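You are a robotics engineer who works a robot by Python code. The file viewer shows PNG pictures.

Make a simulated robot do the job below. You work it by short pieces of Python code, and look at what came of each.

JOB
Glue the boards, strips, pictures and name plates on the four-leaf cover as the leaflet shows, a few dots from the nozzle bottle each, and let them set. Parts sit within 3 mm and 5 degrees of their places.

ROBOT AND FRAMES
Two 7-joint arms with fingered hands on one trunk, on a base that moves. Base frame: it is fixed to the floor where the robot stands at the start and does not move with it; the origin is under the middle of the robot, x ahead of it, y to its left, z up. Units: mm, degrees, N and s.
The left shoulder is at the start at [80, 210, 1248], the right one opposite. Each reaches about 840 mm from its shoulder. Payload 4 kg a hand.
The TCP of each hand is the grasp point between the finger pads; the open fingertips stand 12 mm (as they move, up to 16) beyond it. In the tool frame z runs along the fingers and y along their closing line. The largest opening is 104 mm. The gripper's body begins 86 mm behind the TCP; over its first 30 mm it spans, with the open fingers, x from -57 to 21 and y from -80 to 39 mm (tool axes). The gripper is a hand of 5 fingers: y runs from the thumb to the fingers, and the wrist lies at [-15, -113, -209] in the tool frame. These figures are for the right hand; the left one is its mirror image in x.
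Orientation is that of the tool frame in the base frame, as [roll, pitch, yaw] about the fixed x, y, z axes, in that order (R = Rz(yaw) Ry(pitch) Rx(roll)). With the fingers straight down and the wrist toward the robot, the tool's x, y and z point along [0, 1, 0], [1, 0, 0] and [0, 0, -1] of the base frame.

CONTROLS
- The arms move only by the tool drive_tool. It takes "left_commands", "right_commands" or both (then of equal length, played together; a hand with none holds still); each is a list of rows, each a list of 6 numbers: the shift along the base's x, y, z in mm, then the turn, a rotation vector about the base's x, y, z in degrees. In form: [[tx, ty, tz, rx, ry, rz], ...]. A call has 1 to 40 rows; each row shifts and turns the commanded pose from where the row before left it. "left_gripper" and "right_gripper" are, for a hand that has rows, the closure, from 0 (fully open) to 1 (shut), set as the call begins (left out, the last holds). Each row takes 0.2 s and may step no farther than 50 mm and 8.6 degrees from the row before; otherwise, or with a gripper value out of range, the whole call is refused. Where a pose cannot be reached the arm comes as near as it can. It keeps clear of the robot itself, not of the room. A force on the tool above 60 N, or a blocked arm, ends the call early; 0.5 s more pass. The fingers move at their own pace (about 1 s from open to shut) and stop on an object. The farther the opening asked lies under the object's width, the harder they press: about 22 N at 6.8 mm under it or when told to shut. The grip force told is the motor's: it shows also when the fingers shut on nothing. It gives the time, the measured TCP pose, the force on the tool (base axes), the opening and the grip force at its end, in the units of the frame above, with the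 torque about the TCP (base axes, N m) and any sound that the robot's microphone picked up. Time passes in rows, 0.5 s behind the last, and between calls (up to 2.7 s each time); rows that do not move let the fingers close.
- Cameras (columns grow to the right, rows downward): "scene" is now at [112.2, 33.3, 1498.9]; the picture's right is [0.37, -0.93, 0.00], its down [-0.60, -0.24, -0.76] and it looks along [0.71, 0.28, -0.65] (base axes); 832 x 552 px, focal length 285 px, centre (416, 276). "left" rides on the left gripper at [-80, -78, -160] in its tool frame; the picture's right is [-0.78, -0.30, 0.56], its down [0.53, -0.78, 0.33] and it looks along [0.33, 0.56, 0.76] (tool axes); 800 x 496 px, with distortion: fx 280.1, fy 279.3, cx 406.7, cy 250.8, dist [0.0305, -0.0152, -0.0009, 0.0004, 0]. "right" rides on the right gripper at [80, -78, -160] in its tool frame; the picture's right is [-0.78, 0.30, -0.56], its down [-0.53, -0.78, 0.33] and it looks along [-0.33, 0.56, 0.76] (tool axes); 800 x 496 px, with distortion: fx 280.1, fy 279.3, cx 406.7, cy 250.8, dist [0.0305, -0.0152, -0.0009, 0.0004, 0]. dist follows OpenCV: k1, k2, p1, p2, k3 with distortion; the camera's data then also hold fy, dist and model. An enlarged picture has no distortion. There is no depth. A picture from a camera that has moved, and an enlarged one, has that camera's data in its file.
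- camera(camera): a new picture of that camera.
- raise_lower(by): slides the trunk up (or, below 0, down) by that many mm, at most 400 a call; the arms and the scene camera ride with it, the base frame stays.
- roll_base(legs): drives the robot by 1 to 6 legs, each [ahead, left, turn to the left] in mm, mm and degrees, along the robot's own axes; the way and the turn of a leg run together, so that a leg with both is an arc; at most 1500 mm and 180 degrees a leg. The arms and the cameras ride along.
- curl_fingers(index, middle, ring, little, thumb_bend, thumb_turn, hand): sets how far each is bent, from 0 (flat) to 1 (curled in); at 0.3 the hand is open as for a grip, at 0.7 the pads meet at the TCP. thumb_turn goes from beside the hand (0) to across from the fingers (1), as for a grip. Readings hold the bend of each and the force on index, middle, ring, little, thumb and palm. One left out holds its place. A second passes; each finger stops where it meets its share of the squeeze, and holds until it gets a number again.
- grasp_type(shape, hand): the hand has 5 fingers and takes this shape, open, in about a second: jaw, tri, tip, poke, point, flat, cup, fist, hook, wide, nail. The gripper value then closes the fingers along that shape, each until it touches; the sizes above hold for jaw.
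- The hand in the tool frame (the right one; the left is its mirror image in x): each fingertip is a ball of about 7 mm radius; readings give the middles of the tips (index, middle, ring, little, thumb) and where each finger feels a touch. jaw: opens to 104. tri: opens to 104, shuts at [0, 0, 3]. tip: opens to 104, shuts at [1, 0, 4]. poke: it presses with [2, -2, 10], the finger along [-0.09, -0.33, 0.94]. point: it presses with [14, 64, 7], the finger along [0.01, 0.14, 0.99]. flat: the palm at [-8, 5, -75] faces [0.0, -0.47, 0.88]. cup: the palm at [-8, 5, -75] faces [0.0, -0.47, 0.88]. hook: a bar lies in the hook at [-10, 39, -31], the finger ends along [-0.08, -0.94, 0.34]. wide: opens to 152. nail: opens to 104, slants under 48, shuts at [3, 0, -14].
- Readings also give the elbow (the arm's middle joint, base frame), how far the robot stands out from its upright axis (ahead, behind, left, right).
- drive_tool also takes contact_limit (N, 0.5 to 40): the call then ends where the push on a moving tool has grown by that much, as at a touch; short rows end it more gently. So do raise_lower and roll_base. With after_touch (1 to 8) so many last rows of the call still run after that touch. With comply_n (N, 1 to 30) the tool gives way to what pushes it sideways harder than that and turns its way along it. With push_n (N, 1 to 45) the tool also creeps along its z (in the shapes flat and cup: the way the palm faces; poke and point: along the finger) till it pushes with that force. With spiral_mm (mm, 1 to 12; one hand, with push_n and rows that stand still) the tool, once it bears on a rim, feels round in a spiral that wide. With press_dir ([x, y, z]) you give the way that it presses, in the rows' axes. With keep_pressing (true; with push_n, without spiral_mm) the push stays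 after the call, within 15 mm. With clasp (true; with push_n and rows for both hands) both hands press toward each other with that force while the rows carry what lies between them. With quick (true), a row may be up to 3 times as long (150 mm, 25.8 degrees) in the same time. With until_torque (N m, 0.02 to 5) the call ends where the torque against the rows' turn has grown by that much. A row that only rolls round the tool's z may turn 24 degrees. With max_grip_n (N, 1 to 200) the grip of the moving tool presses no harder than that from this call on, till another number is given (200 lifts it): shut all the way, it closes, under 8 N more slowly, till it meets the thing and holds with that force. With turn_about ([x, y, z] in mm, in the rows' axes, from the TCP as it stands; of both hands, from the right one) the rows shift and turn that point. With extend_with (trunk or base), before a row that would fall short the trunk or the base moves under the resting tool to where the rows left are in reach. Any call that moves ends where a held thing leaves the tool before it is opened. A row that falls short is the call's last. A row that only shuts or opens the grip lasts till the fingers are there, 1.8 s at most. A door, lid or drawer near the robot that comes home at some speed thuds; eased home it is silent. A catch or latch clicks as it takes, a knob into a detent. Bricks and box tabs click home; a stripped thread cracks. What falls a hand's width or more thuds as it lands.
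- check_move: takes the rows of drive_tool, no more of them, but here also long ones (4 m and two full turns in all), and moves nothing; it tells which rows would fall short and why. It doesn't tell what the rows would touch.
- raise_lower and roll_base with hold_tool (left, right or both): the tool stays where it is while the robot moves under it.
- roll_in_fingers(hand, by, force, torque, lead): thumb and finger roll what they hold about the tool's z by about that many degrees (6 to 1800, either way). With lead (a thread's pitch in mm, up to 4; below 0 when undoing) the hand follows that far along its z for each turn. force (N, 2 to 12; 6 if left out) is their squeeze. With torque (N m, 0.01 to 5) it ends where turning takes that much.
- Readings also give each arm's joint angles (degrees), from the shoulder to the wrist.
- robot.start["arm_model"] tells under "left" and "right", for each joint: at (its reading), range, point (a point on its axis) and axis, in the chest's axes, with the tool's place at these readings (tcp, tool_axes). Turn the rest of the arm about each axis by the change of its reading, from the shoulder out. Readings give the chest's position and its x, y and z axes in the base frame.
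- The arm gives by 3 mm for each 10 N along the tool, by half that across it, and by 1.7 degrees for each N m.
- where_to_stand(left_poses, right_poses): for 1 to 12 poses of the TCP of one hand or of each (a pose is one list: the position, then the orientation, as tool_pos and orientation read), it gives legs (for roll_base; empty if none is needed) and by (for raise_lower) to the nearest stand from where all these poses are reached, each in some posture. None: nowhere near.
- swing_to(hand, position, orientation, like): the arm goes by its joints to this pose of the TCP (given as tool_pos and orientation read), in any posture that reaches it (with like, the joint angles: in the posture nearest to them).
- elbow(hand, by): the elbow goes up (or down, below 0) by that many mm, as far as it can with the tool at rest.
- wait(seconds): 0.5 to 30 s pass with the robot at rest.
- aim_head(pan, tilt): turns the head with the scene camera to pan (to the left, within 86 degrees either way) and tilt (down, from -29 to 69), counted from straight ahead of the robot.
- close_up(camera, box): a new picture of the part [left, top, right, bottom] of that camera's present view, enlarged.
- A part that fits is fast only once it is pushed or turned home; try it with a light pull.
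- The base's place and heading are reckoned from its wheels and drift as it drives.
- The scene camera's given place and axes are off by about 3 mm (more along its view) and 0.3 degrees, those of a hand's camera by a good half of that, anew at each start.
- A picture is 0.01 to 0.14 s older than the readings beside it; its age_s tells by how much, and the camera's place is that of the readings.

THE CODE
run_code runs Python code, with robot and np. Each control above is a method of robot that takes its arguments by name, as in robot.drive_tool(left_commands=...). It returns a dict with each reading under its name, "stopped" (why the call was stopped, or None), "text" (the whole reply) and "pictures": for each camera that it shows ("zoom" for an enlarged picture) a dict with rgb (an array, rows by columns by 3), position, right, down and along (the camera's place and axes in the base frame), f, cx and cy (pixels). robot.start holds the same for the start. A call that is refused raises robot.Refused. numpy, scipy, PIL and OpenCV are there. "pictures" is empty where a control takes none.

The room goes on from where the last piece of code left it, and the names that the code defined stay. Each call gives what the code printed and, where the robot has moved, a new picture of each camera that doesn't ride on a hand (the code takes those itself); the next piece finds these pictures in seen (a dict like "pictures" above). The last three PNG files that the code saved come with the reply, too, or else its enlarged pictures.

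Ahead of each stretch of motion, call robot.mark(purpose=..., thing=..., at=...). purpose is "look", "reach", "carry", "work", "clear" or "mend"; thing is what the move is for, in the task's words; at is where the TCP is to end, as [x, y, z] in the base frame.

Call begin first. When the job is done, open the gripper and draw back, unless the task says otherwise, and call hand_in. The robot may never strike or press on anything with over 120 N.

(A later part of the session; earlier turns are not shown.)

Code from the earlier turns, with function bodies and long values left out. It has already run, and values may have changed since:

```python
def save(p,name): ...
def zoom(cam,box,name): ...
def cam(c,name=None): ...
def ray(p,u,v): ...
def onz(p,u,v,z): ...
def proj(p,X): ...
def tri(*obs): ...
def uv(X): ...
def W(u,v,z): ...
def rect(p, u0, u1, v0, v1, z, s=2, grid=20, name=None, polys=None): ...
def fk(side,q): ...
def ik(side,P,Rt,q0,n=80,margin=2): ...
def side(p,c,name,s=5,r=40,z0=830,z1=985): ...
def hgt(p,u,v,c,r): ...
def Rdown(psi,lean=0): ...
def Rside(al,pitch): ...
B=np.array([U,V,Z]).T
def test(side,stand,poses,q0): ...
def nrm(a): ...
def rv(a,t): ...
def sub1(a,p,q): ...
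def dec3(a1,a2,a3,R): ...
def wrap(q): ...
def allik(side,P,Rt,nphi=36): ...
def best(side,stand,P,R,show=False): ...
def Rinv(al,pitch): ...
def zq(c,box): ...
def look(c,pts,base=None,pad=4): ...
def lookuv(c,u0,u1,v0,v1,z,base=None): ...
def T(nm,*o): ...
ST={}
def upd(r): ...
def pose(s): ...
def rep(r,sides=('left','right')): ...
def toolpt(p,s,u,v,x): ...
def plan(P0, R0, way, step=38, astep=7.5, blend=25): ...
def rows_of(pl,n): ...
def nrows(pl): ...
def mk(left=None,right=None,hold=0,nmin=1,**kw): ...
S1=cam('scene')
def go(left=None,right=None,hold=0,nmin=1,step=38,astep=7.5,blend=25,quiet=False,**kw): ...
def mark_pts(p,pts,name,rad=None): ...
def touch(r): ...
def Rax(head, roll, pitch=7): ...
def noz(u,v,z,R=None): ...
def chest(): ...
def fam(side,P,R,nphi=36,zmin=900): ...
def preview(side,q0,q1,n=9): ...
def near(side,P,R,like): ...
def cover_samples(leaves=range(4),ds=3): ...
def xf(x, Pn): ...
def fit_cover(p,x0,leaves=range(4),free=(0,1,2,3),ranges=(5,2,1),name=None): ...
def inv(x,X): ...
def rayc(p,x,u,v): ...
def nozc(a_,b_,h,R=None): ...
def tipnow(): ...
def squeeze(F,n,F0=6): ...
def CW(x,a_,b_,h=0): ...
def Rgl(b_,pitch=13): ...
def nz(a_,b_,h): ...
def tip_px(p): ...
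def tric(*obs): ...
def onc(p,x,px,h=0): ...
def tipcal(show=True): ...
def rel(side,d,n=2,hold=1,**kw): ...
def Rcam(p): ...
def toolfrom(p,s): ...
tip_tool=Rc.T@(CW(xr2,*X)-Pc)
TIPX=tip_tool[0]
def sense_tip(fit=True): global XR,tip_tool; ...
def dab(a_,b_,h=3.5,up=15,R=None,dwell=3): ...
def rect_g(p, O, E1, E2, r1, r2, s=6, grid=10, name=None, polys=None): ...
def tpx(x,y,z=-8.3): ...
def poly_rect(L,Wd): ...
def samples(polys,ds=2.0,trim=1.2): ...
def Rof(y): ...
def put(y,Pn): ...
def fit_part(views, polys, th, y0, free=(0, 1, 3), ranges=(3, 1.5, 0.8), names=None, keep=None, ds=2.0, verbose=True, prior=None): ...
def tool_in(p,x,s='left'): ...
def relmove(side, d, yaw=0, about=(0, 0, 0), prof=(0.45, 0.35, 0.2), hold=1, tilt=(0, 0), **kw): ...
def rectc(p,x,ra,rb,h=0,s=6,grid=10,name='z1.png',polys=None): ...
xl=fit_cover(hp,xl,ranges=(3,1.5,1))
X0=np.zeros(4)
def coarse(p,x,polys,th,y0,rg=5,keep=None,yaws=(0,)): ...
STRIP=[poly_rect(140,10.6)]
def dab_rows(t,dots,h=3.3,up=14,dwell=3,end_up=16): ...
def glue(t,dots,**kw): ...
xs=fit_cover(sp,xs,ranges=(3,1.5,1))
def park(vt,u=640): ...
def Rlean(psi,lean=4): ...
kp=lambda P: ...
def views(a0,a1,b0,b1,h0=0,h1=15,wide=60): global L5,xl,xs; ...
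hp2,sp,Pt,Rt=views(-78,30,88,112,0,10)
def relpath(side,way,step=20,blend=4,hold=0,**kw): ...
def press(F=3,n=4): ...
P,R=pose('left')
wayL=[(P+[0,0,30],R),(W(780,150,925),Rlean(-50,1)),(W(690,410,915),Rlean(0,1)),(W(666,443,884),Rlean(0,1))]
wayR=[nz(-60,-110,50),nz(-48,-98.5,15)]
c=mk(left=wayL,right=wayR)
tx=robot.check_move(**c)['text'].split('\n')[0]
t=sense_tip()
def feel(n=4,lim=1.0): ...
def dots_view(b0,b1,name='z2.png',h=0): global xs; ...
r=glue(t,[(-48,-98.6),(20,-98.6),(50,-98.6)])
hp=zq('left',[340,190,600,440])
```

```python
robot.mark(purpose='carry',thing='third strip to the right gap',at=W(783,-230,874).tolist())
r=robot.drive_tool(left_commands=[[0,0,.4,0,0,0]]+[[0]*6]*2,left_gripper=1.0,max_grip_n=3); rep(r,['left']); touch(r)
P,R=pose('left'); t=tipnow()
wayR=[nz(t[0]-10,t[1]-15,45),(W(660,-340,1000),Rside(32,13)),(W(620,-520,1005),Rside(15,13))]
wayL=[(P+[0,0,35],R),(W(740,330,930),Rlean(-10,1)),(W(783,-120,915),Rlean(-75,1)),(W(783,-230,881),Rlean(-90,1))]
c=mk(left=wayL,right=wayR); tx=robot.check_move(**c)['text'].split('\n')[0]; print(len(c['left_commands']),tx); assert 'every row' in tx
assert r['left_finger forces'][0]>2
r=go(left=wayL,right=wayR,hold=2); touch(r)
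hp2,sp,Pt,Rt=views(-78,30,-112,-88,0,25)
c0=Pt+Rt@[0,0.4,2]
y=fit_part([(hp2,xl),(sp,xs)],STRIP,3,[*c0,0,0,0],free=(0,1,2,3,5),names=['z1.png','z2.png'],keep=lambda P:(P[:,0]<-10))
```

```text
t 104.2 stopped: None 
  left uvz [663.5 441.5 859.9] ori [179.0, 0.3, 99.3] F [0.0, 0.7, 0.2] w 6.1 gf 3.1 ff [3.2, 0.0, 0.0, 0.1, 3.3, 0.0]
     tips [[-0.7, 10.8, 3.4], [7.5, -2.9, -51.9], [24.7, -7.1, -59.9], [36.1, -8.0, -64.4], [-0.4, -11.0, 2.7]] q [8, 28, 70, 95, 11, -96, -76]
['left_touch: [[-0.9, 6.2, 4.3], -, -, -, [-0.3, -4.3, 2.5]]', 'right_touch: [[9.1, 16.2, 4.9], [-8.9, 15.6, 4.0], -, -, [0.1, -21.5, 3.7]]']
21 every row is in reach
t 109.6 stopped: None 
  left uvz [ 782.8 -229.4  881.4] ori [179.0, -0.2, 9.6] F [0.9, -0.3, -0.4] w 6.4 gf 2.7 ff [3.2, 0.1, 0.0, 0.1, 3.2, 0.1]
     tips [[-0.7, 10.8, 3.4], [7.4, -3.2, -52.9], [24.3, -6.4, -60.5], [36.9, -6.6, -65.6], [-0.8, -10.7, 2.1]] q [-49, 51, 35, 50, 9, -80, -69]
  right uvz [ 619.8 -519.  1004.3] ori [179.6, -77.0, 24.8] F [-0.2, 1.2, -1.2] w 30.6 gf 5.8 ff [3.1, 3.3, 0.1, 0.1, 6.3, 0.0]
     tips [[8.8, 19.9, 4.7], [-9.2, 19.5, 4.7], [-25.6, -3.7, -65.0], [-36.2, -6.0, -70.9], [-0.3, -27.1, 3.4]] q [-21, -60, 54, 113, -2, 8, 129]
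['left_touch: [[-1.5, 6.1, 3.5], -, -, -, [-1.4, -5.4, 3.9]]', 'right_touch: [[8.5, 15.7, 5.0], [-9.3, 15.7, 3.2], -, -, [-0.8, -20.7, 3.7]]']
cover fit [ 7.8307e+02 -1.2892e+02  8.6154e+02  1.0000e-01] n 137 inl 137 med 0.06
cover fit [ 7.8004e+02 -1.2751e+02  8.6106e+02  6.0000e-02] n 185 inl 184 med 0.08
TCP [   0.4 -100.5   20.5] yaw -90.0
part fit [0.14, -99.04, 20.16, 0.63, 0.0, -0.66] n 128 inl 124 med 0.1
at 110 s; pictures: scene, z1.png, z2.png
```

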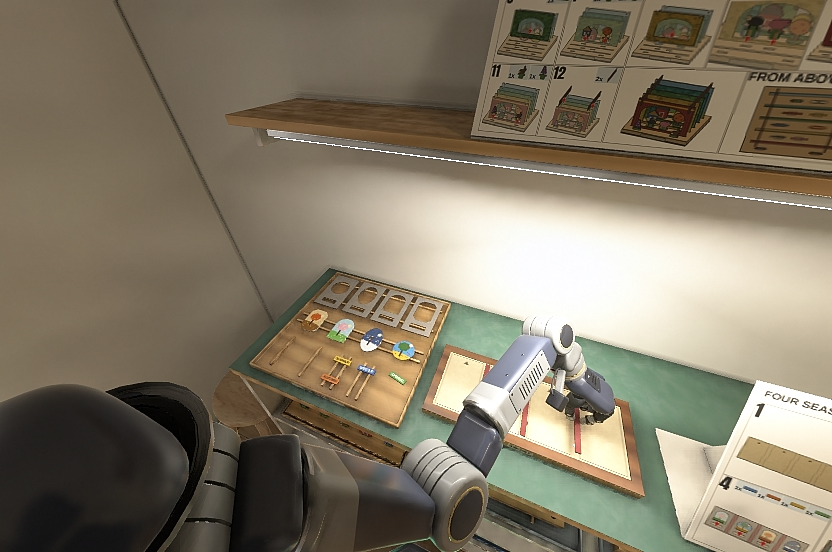

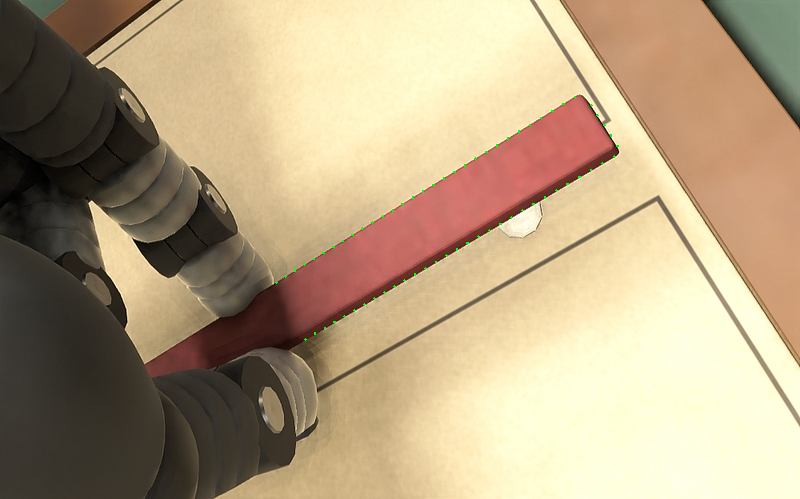

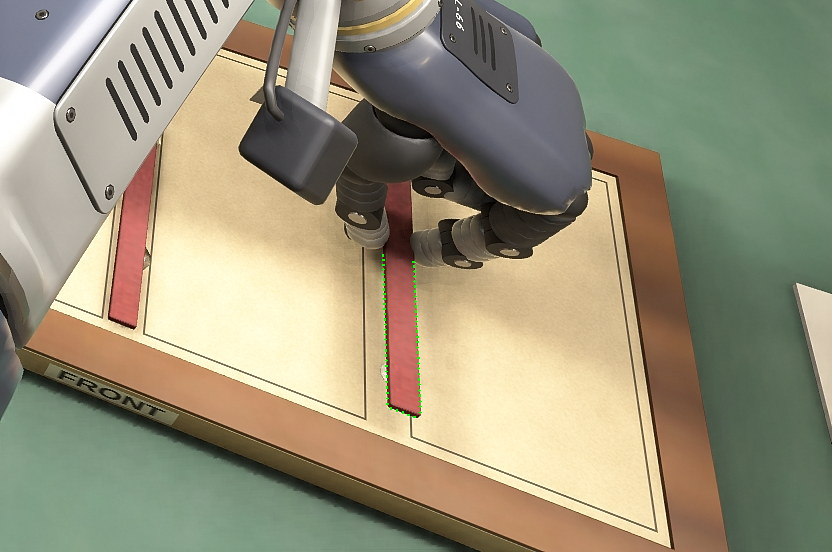

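```python
r=relmove('left',[-0.1,-0.7,-7.9],yaw=-0.3,prof=(.45,.35,.2),hold=1); rep(r,['left']); touch(r)
r=robot.drive_tool(left_commands=[[0]*6]*2,left_gripper=0.81); rep(r,['left'])
hp2,sp,Pt,Rt=views(-78,30,-112,-88,0,10)
y=fit_part([(hp2,xl),(sp,xs)],STRIP,3,[0,-100,3.3,0,0,0],free=(0,1,2,3),names=['z1.png','z2.png'],keep=lambda P:(P[:,0]<-10),ranges=(2,1.2,.8))
if abs(y[0])<1.5 and abs(y[1]+100)<1.2 and abs(y[3])<1.3:
    robot.mark(purpose='work',thing='third strip, press onto the glue',at=(pose('left')[0]+B@[0,17,3]).tolist())
    db=y[1]-(Pt+Rt@np.array(ST['left_fingertips'][0]))[1]; print(db)
    relpath('left',[(0,0,7),(0,db,7),(0,db,3)],step=12); press()
```

```text
t 110.5 stopped: None 
  left uvz [ 783.  -230.7  874.4] ori [179.0, -0.2, 9.6] F [-0.9, 0.8, 1.7] w 6.4 gf 2.8 ff [3.1, 0.1, 0.1, 0.1, 4.7, 0.0]
     tips [[-0.7, 10.8, 3.4], [7.4, -3.2, -52.9], [24.3, -6.4, -60.5], [36.9, -6.6, -65.6], [-0.8, -10.7, 2.1]] q [-49, 51, 35, 49, 9, -79, -70]
['left_touch: [[-1.1, 6.2, 4.5], -, -, -, [-2.3, -8.5, 6.2]]', 'right_touch: [[9.3, 16.0, 5.1], [-8.6, 15.6, 3.2], -, -, [-0.6, -21.3, 4.5]]']
t 112.2 stopped: None 
  left uvz [ 782.9 -230.8  874.1] ori [179.0, -0.2, 9.6] F [-0.8, 0.3, 0.5] w 21.1 gf 0.2 ff [0.1, 0.0, 0.0, 0.0, 0.9, 0.1]
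     tips [[0.2, 16.9, 3.7], [9.1, -3.3, -47.5], [25.1, -6.6, -55.5], [35.7, -8.6, -61.2], [0.1, -19.6, 3.0]] q [-49, 51, 35, 49, 9, -79, -70]
cover fit [ 7.8322e+02 -1.2999e+02  8.6051e+02  1.4000e-01] n 134 inl 130 med 0.07
cover fit [ 7.8009e+02 -1.2748e+02  8.6115e+02  5.0000e-02] n 186 inl 184 med 0.06
TCP [  -0.3 -101.5   11.9] yaw -90.0
part fit [-0.49, -100.46, 4.69, 1.23, 0.0, 0.0] n 121 inl 106 med 0.12
18.0144730464892
press [ 782.7 -212.2  876.9] [0.0, 0.1, 2.8] [3.0, 0.0, 0.0, 0.1, 0.0, 0.0] None t 114.6
at 115 s; pictures: scene, z1.png, z2.png
```

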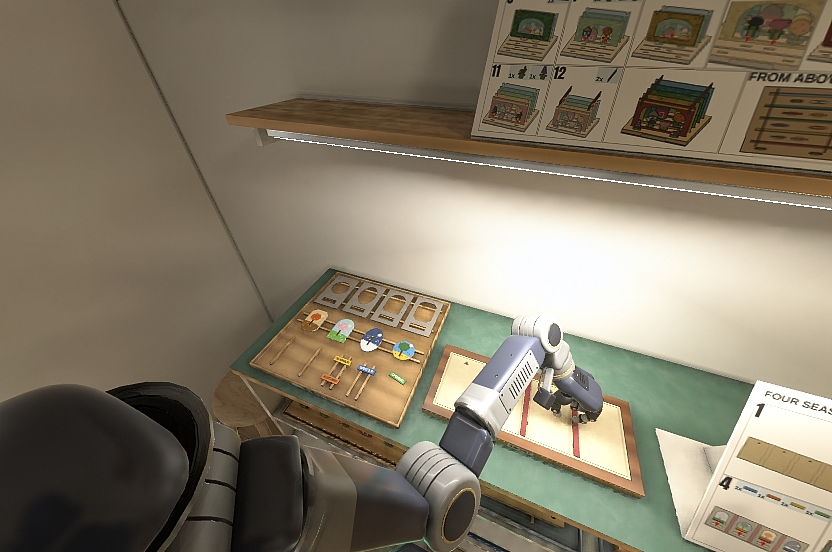

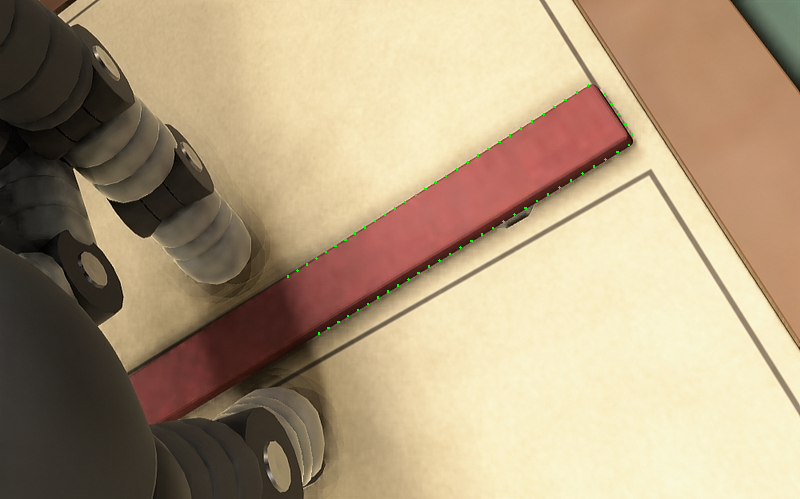

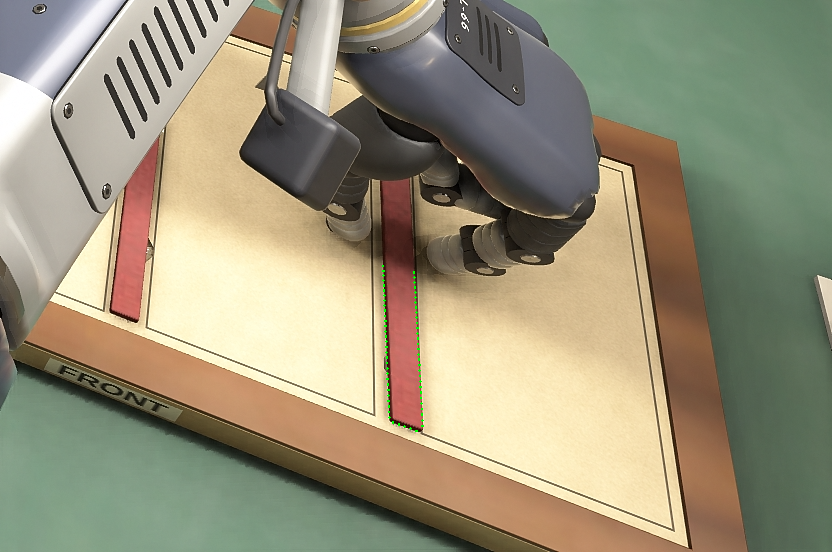

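```python
hp2,sp,Pt,Rt=views(-78,30,-112,-88,0,10)
y=fit_part([(hp2,xl)],STRIP,3,[0,-101,3.2,1.2,0,0],free=(0,1,3),names=['z1.png'],keep=lambda P:(P[:,0]<-10),ranges=(2,1.2,.8))
y=fit_part([(sp,xs)],STRIP,3,y,free=(0,1,3),keep=lambda P:(P[:,0]<-10),ranges=(2,1.2,.8))
rectc(hp2,xl,(-78,10),(-120,-80),3,10,5,'z2.png'); rectc(sp,xs,(-78,78),(-130,-70),3,6,5,'z3.png');
```

```text
cover fit [ 7.8282e+02 -1.2924e+02  8.6298e+02 -3.0000e-02] n 137 inl 129 med 0.07
cover fit [ 7.7993e+02 -1.2751e+02  8.6119e+02  3.0000e-02] n 211 inl 210 med 0.09
TCP [  0.5 -83.   14.5] yaw -89.9
part fit [-0.27, -101.14, 3.2, 1.23, 0.0, 0.0] n 65 inl 61 med 0.16
part fit [0.03, -100.91, 3.2, 1.37, 0.0, 0.0] n 57 inl 46 med 0.1
at 115 s; pictures: z1.png, z2.png, z3.png
```

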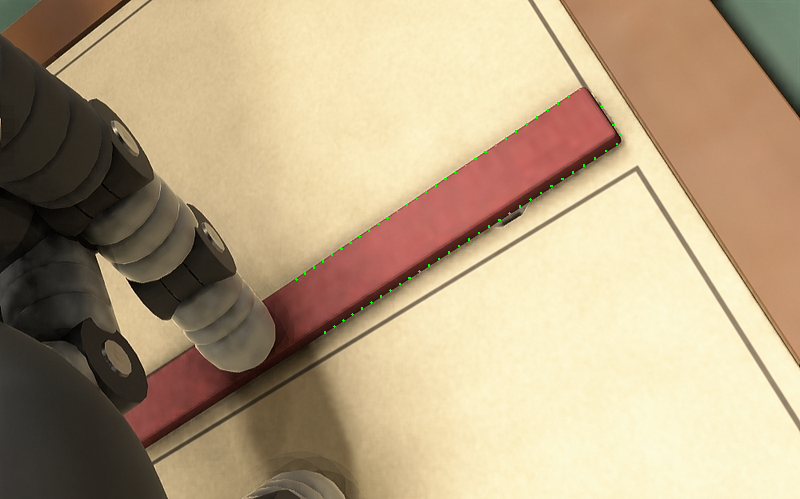

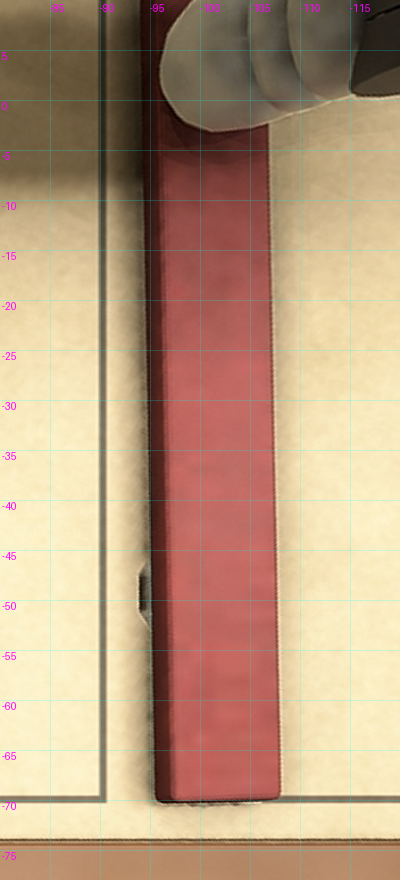

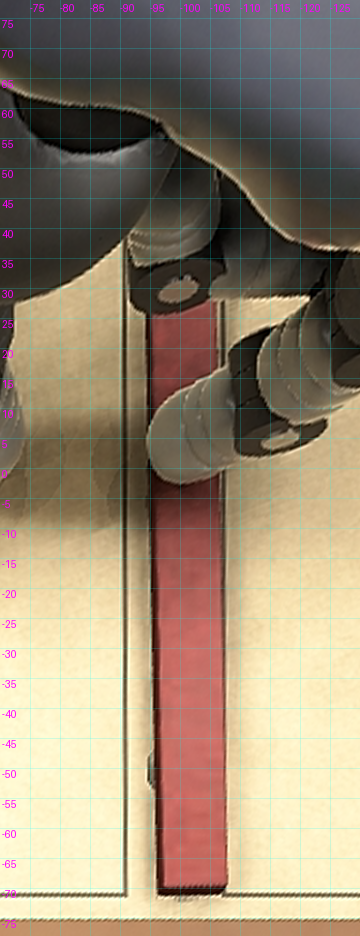

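```python
robot.mark(purpose='work',thing='third strip, slide true while the glue is wet',at=(pose('left')[0]+B@[0,2,0]).tolist())
r=relmove('left',[0,1.8,0],yaw=-1.3,about=(0,-17,0),prof=(.5,.5),hold=2); rep(r,['left'])
hp2,sp,Pt,Rt=views(-78,30,-112,-88,0,10)
y=fit_part([(hp2,xl)],STRIP,3,[0,-100.5,3.2,1.2,0,0],free=(0,1,3),names=['z1.png'],keep=lambda P:(P[:,0]<-10),ranges=(2,1.2,.8))
y=fit_part([(sp,xs)],STRIP,3,y,free=(0,1,3),keep=lambda P:(P[:,0]<-10),ranges=(2,1.2,.8))
```

```text
t 115.5 stopped: None 
  left uvz [ 783.  -210.6  877.5] ori [178.5, -0.3, 8.0] F [0.2, -1.0, 2.9] w 21.0 gf 0.0 ff [3.7, 0.0, 0.0, 0.0, 0.0, 0.0]
     tips [[-0.5, 18.8, 4.1], [9.4, -3.5, -47.0], [25.1, -6.6, -55.5], [35.7, -8.6, -61.2], [-0.3, -18.3, 3.3]] q [-47, 49, 35, 52, 10, -82, -72]
cover fit [ 7.8351e+02 -1.2917e+02  8.6213e+02  2.0000e-02] n 145 inl 135 med 0.07
cover fit [ 7.8002e+02 -1.2756e+02  8.6109e+02  4.0000e-02] n 218 inl 217 med 0.07
TCP [  0.5 -81.3  15.4] yaw -91.6
part fit [-0.32, -101.14, 3.2, 1.1, 0.0, 0.0] n 65 inl 65 med 0.16
part fit [0.03, -100.95, 3.2, 1.34, 0.0, 0.0] n 58 inl 44 med 0.11
at 116 s; pictures: scene, z1.png
```

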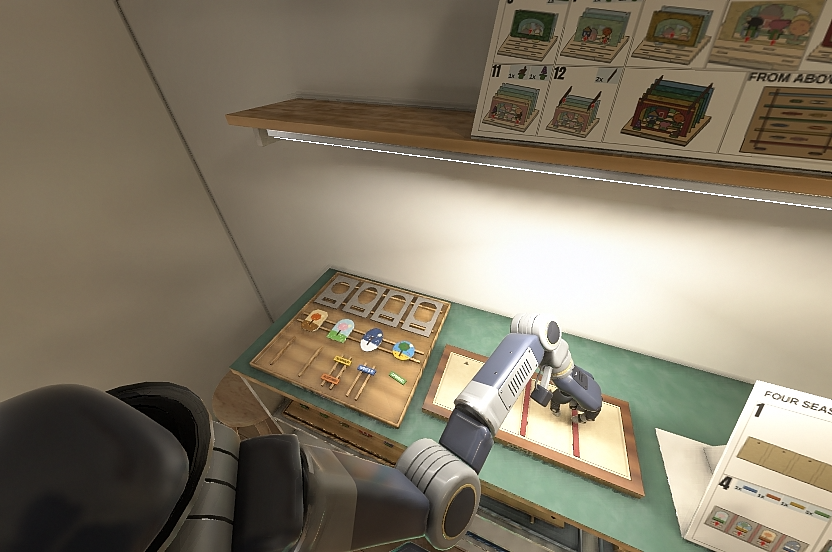

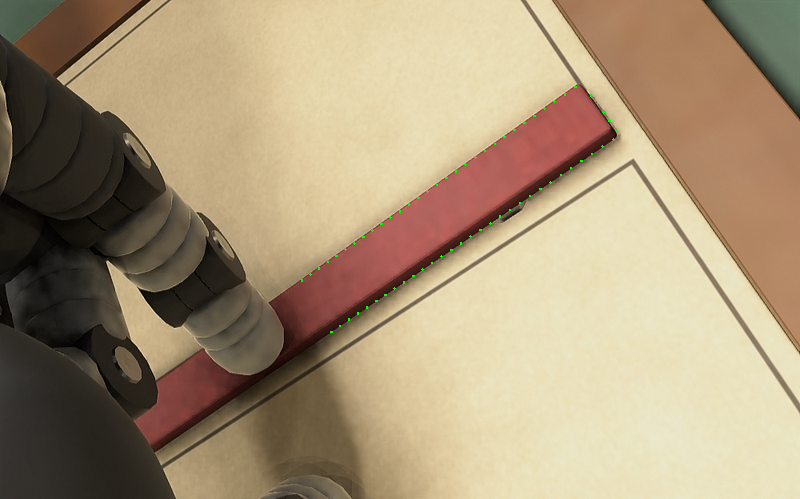

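```python
def arc(ca,ra,rb,t0,t1,n): t=np.radians(np.linspace(t0,t1,n)); return np.c_[ca+ra*np.cos(t),rb*np.sin(t)]
def shape(kind,g=0.):   # counter-clockwise outline about the window's middle; g = growth
    w=27+g; L=39+g
    if kind=='arch': return np.vstack([[(-L,-w)],arc(L-w,w,w,-90,90,41),[(-L,w)]])
    if kind=='round': return arc(0,29+g,29+g,0,360,81)[:-1]
    if kind=='oval': return arc(0,40+g,w,0,360,91)[:-1]
    if kind=='oct': c=11.4+.6*g; return np.array([(-L,-w+c),(-L+c,-w),(L-c,-w),(L,-w+c),(L,w-c),(L-c,w),(-L+c,w),(-L,w-c)])
def board(kind): return [poly_rect(140,84),(shape(kind,1)+[16,0])[::-1],(poly_rect(15,48)+[-48,0])[::-1]]
robot.mark(purpose='clear',thing='third strip',at=(pose('left')[0]+[0,0,30]).tolist())
r=relmove('left',[0,0,28],prof=(.25,.45,.3),hold=0)
r=robot.grasp_type(shape='tri',hand='left'); rep(r,['left'])
wayL=[(W(810,-50,925),Rlean(-65,0)),(W(890,240,915),Rdown(-5)),(W(899,278,886),Rdown(0))]
wayR=[(W(670,-330,1005),Rside(35,13)),nz(-62,110,50),nz(-62,152,16)]
c=mk(left=wayL,right=wayR); tx=robot.check_move(**c)['text'].split('\n')[0]; print(len(c['left_commands']),tx)
c=mk(left=wayL,right=wayR+[nz(58,183,14),nz(58,121,14)]); tx=robot.check_move(**c)['text'].split('\n')[0]; print(len(c['left_commands']),tx)
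```

```text
t 117.3 stopped: None 
  left uvz [ 782.  -210.4  904.3] ori [178.6, -0.2, 8.0] F [-0.3, 0.0, -0.4] w 96.2 gf 0.0 ff [0.0, 0.0, 0.0, 0.1, 0.1, 0.0]
     tips [[-8.4, 54.8, 4.1], [9.0, 54.2, 3.6], [25.1, -6.6, -55.5], [35.7, -8.6, -61.2], [0.4, -58.0, 2.5]] q [-48, 51, 34, 55, 10, -86, -70]
18 every row is in reach
22 every row is in reach
at 118 s; pictures: scene
```

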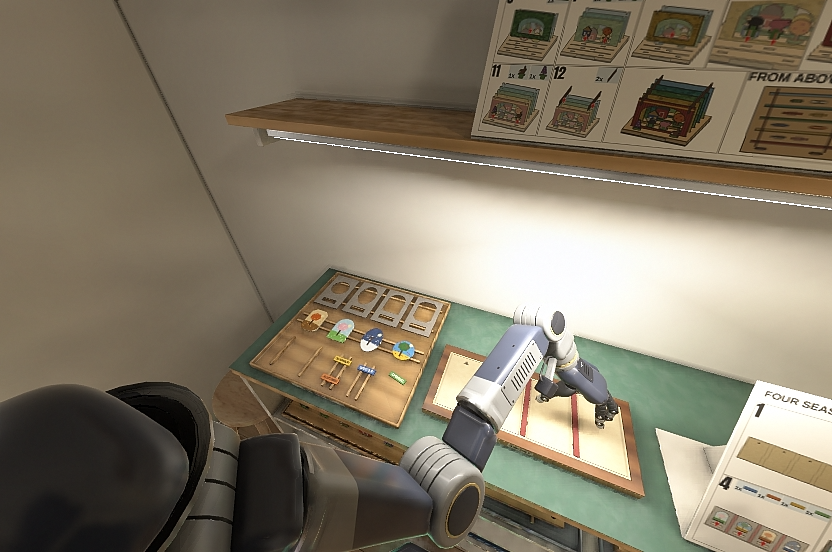

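```python
robot.mark(purpose='reach',thing='arch board; bottle to leaf 1',at=W(899,278,861).tolist())
r=go(left=wayL,right=wayR,left_gripper=0.47,hold=2)
t=sense_tip()
L5=cam('left'); hp=lookuv('left',870,1020,135,330,859,L5)
y=coarse(hp,X0,board('arch'),4,[947,278,859,0,0,0],keep=lambda P:P[:,1]<-15)
yb=fit_part([(hp,X0)],board('arch'),4,y,free=(0,1,2,3),names=['z1.png'],ranges=(1.5,1,.8),keep=lambda P:P[:,1]<-15)
y=coarse(hp,X0,board('oct'),4,[949,180,yb[2],0,0,0])
yo=fit_part([(hp,X0)],board('oct'),4,y,free=(0,1,2,3),names=['z2.png'],ranges=(1.5,1,.8))
rect(hp,845,1025,130,340,yo[2],5,10,'z3.png'); print(tool_in(hp,X0)[0])
```

```text
t 123.4 stopped: None 
  left uvz [899.3 277.3 887.7] ori [-179.5, 0.2, 99.4] F [-0.2, 0.2, -0.3] w 55.1 gf 0.0 ff [0.0, 0.0, 0.1, 0.0, 0.0, 0.0]
     tips [[-9.3, 34.0, 3.3], [8.1, 34.7, 4.6], [24.9, -6.9, -55.6], [35.7, -8.6, -61.2], [0.2, -35.9, 3.4]] q [-15, 43, 54, 75, -11, -73, -39]
  right uvz [735.3  47.3 958.7] ori [179.9, -77.1, 79.3] F [-0.9, 0.1, -0.3] w 29.6 gf 6.4 ff [3.3, 2.9, 0.0, 0.0, 6.3, 0.1]
     tips [[8.8, 19.9, 4.7], [-9.2, 19.5, 4.7], [-25.6, -3.7, -65.0], [-36.2, -6.0, -70.9], [-0.3, -27.1, 3.4]] q [-39, -10, 0, 104, -27, -15, 110]
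cover fit [ 7.7719e+02 -1.3374e+02  8.7249e+02  4.0000e-02] n 39 inl 38 med 0.07
tip [-55.7 153.7   9.5] tool [-81.8  -1.2 -10.8] XR [ 780.  -132.9  871.8]
part fit [950.62, 279.63, 856.79, 0.07, 0.0, 0.0] n 136 inl 97 med 0.1
part fit [951.21, 180.01, 858.91, 0.15, 0.0, 0.0] n 318 inl 303 med 0.09
[900.12511827 277.52137608 885.94557942]
at 123 s; pictures: scene, z1.png, z2.png, z3.png
```

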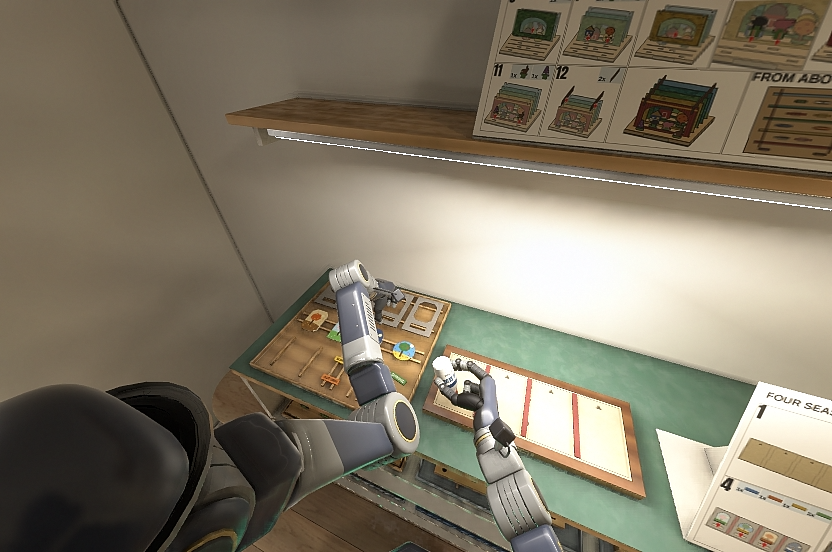

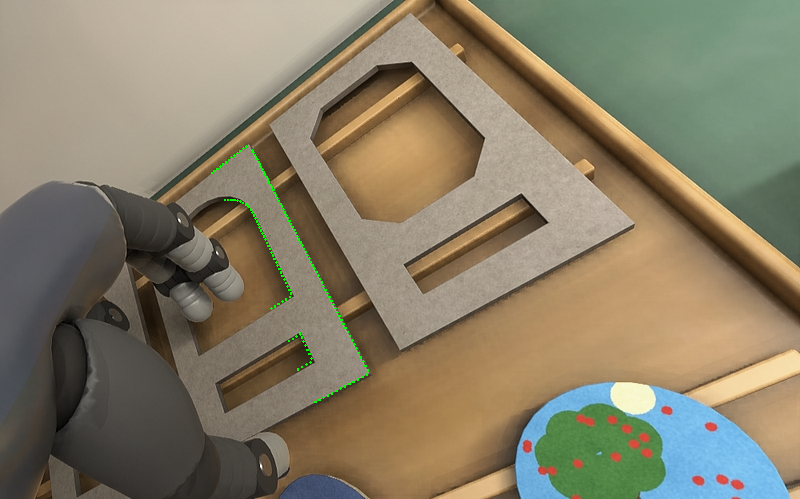

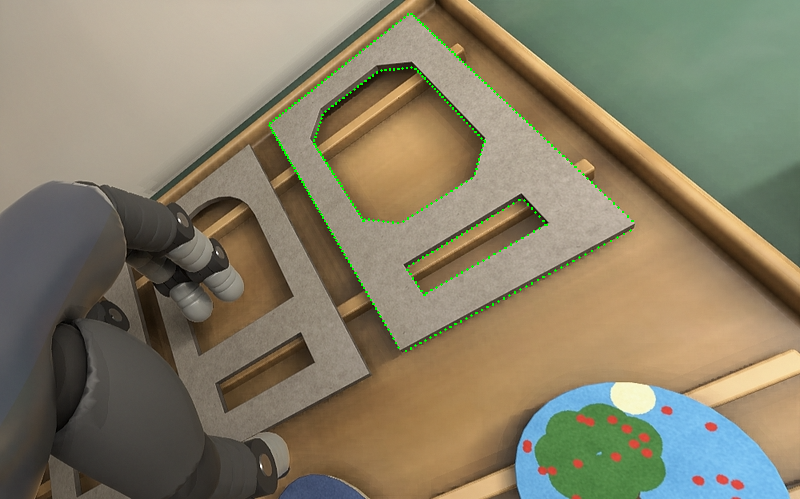

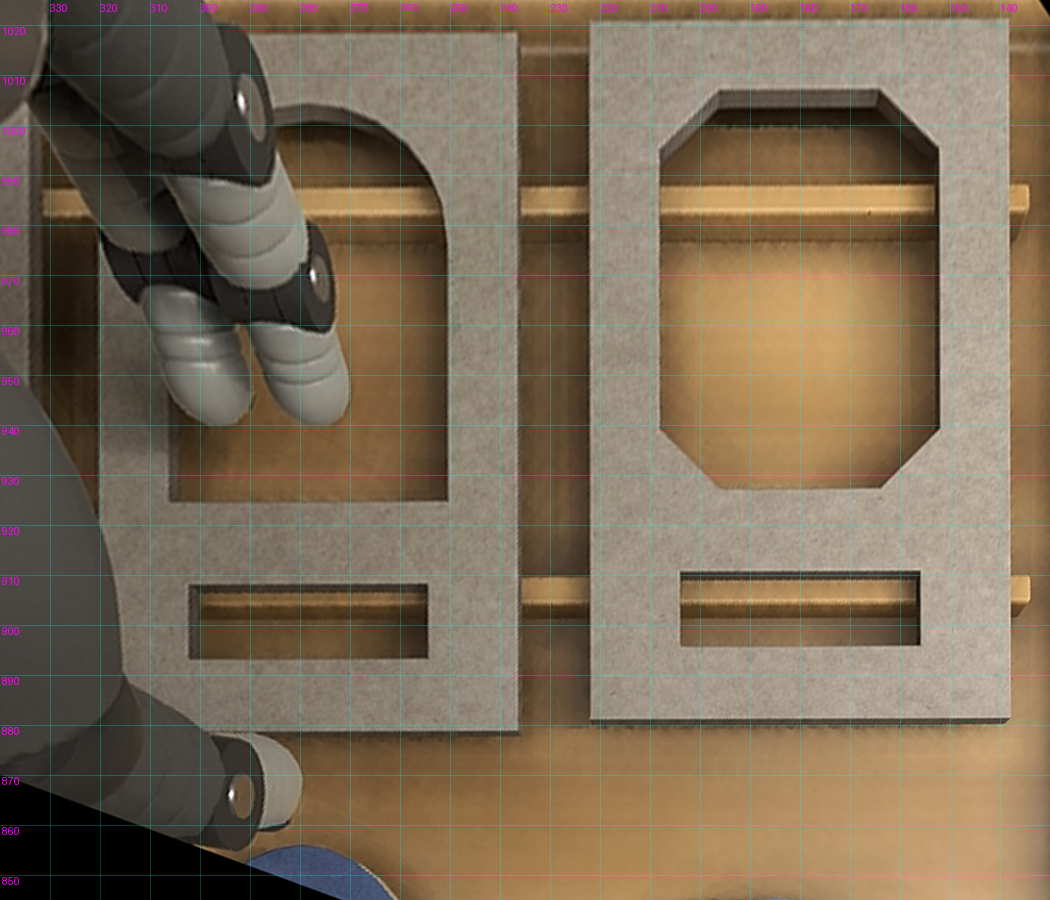

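```python
XR=np.array([783.3,-129.5,864.6])
def sense_tip():
    global tip_tool
    tz=zq('right',[440,335,500,385]); Pc,Rc=toolfrom(tz,'right'); o,d=ray(tz,*tip_px(tz)); o=Rc.T@(o-Pc); d=Rc.T@d; tip_tool=o+d*(TIPX-o[0])/d[0]
    t1=B.T@(Pc+Rc@tip_tool)-np.array([783.2,-129.9,864.6]); t2=tipnow(); t=(t1+t2)/2
    print('tip',t.round(1),'(cam',t1.round(1),'reading',t2,') tool',tip_tool.round(1)); return t
t=sense_tip()
def D(dots): return [(a_+.5,b_+2.2) for a_,b_ in dots]
Pt=tool_in(hp,X0)[0]; d=np.array([903.5,278.7,862.8])-Pt
relpath('left',[(d[0],d[1],-8),d],step=12); feel(4)
robot.mark(purpose='work',thing='glue dots for the arch board',at=nz(58,119,16)[0].tolist())
r=glue(t,D([(-62.7,150),(58,181),(58,119)]))
dots_view(90,210)
hp=zq('left',[340,190,600,440]); save(hp,'z1.png'); print(tool_in(hp,X0)[0])
```

```text
tip [-60.4 150.   17. ] (cam [-61.8 149.8  17.4] reading [-59.  150.2  16.7] ) tool [-81.8  -1.2 -10.8]
feel [902.6 278.5 859.7] [-0.7, 0.2, 0.8] [0.0, 0.1, 0.1, 0.0, 0.0, 0.1] no touch t 125.6
t 131.2 stopped: None 
cover fit [ 7.7966e+02 -1.2717e+02  8.6190e+02  1.0000e-02] n 210 inl 209 med 0.08
[903.74287921 280.46483656 858.40532376]
at 131 s; pictures: scene, z2.png, z1.png
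```

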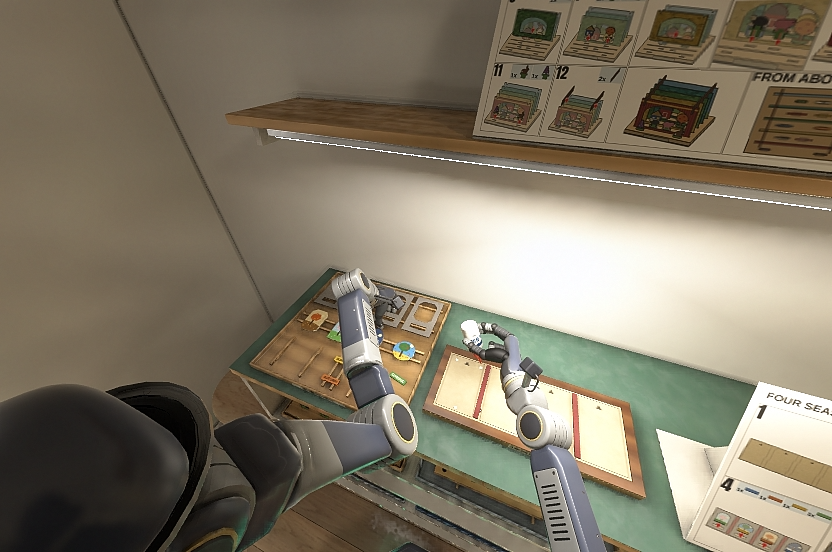

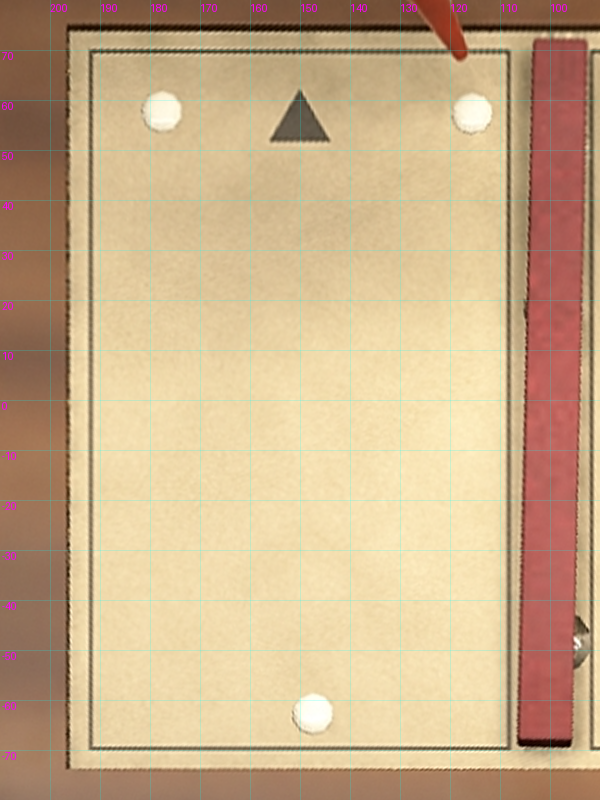

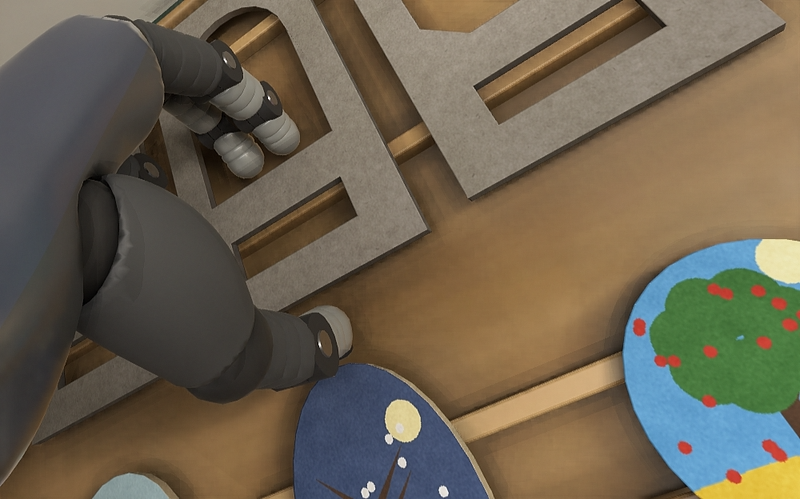

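```python
def inhand(hp,x,y):
    Pt,Rt=tool_in(hp,x); return (Rt.T@(np.array(y[:3])-Pt)).round(1)
L5=cam('left'); hp=lookuv('left',870,1020,135,330,859,L5)
yo=fit_part([(hp,X0)],board('oct'),4,coarse(hp,X0,board('oct'),4,yo,rg=3),free=(0,1,2,3),ranges=(1.5,1,.8))
yb=fit_part([(hp,X0)],board('arch'),4,[yo[0]-2.3,yo[1]+98.5,yo[2],0,0,0],free=(0,1,3),names=['z1.png'],ranges=(1.5,1,.8),keep=lambda P:P[:,1]<-15)
Pt,Rt=tool_in(hp,X0); print('TCP',Pt.round(1),'board centre in tool',inhand(hp,X0,yb)); print([(Pt+Rt@np.array(ST['left_fingertips'][i])).round(1) for i in (0,1,4)])
```

```text
part fit [950.95, 180.7, 858.77, 0.08, 0.0, 0.0] n 324 inl 316 med 0.08
part fit [948.53, 280.01, 858.77, -0.01, 0.0, 0.0] n 103 inl 96 med 0.06
TCP [903.7 280.5 858.4] board centre in tool [-0.3 44.8 -0.7]
[array([937.7, 271.1, 854.9]), array([937.8, 288.2, 854.5]), array([867.8, 280.8, 855.2])]
at 131 s; pictures: z1.png
```

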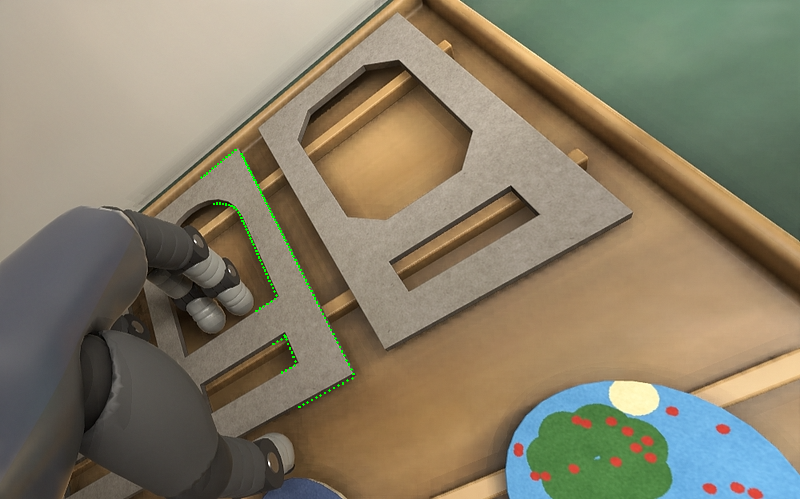

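```python
robot.mark(purpose='carry',thing='arch board to leaf 1',at=W(736,20,874).tolist())
r=relmove('left',[-1,-0.3,2.0],prof=(1,),hold=0)
r=robot.drive_tool(left_commands=[[0]*6]*3,left_gripper=1.0,max_grip_n=5); rep(r,['left']); touch(r)
r=relmove('left',[0,0,20],prof=(.15,.3,.35,.2),hold=1); rep(r,['left']); touch(r)
L5=cam('left'); hp=lookuv('left',870,1020,215,330,879,L5); Pt,Rt=tool_in(hp,X0)
y=coarse(hp,X0,board('arch'),4,[*(Pt+Rt@[0,46,3]),0,0,0],keep=lambda P:P[:,1]<-10,yaws=(-2,0,2))
y=fit_part([(hp,X0)],board('arch'),4,y,free=range(6),names=['z1.png'],ranges=(2,1.2,.8),keep=lambda P:P[:,1]<-10); print(inhand(hp,X0,y))
```

```text
t 133.2 stopped: None 
  left uvz [901.7 279.6 860.1] ori [-179.5, 0.2, 99.4] F [-0.3, 0.7, 0.3] w 42.3 gf 4.6 ff [2.4, 2.6, 0.0, 0.0, 5.0, 0.1]
     tips [[-8.2, 26.3, 4.2], [8.1, 27.2, 3.6], [25.2, -7.6, -59.8], [35.8, -7.4, -66.2], [-0.6, -29.1, 3.6]] q [-15, 42, 55, 72, -10, -69, -40]
['left_touch: [[-8.5, 21.9, 3.7], [8.7, 22.7, 4.6], -, -, [0.1, -23.7, 3.6]]', 'right_touch: [[7.6, 16.3, 5.2], [-8.3, 16.8, 3.6], -, -, [-0.1, -21.0, 4.4]]']
t 134.5 stopped: None 
  left uvz [901.3 278.7 880.9] ori [-179.5, 0.2, 99.5] F [0.4, -0.3, 0.1] w 41.2 gf 4.8 ff [2.4, 2.4, 0.1, 0.0, 4.9, 0.0]
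     tips [[-9.3, 26.2, 4.5], [8.7, 26.9, 4.2], [25.1, -5.3, -64.0], [37.6, -5.6, -69.6], [-0.6, -29.1, 3.6]] q [-15, 43, 54, 74, -11, -72, -40]
['left_touch: [[-9.2, 22.2, 4.1], [9.5, 22.3, 3.6], -, -, [0.2, -24.4, 2.8]]', 'right_touch: [[8.1, 15.9, 5.5], [-8.8, 16.7, 4.2], -, -, [-0.3, -20.8, 4.0]]']
part fit [953.17, 282.44, 867.77, -1.25, -5.47, -3.53] n 145 inl 104 med 0.08
[ 1.8 50.2 11.2]
at 135 s; pictures: scene, z1.png
```

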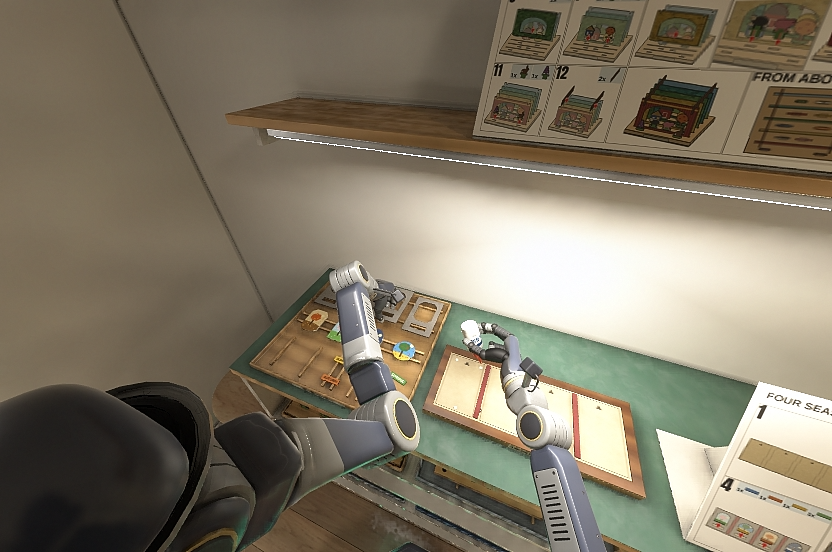

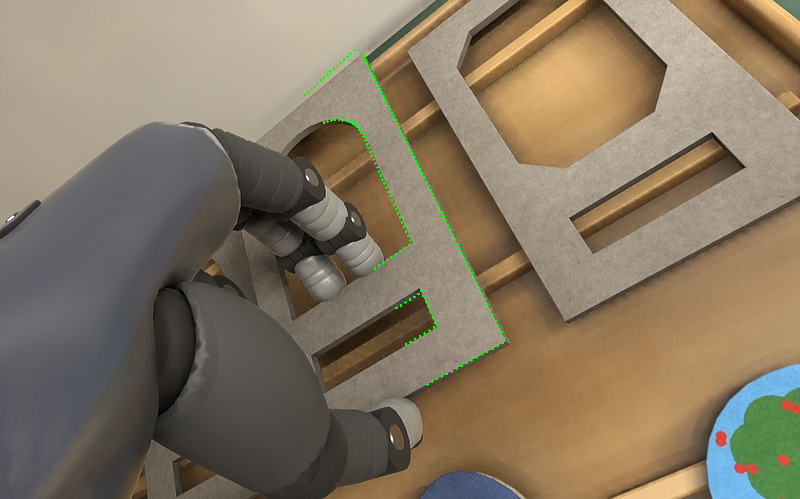

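```python
def checked(**kw):
    c=mk(left=kw.get('left'),right=kw.get('right')); tx=robot.check_move(**c)['text'].split('\n')[0]
    if 'every row' not in tx: raise RuntimeError(tx)
    return go(**kw)
t=tipnow()
wayR=[nz(t[0]-10,t[1]-25,45),(W(665,-290,995),Rside(40,13))]
wayL=[(W(880,255,905),Rdown(0)),(W(750,45,905),Rdown(0)),(W(737.5,20.5,884),Rdown(0))]
r=checked(left=wayL,right=wayR,hold=2); touch(r)
xl=np.array([783,-129.5,862,0.])
hp2,sp,Pt,Rt=views(-78,78,100,200,10,25,wide=130)
save(hp2,'z1.png'); save(sp,'z2.png')
```

```text
t 138.5 stopped: None 
  left uvz [737.4  21.2 882. ] ori [179.9, -0.2, 99.4] F [0.7, 0.2, -0.3] w 42.0 gf 4.7 ff [2.6, 2.6, 0.0, 0.0, 5.1, 0.0]
     tips [[-9.3, 26.2, 4.5], [9.2, 27.5, 2.9], [25.1, -5.3, -64.0], [37.6, -5.6, -69.6], [-0.6, -29.1, 3.6]] q [-75, 10, 52, 108, -22, -80, 19]
  right uvz [ 664.5 -290.4  995. ] ori [-178.7, -76.7, 48.2] F [0.4, 0.1, -0.7] w 30.1 gf 6.0 ff [2.8, 3.5, 0.0, 0.0, 6.3, 0.0]
     tips [[8.8, 19.9, 4.7], [-8.1, 20.0, 3.7], [-25.6, -3.7, -65.0], [-36.2, -6.0, -70.9], [-0.3, -27.1, 3.4]] q [-29, -58, 28, 125, 45, 8, 62]
['left_touch: [[-8.7, 22.4, 4.5], [9.0, 21.9, 3.3], -, -, [-0.7, -24.2, 3.2]]', 'right_touch: [[8.6, 16.4, 4.6], [-7.7, 16.8, 2.5], -, -, [-0.6, -21.1, 4.2]]']
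cover fit [ 7.8281e+02 -1.2849e+02  8.6123e+02  2.1000e-01] n 225 inl 220 med 0.08
cover fit [ 7.7989e+02 -1.2731e+02  8.6170e+02  6.0000e-02] n 204 inl 199 med 0.08
TCP [-43.  152.5  20.2] yaw -0.2
at 139 s; pictures: scene, z1.png, z2.png
```

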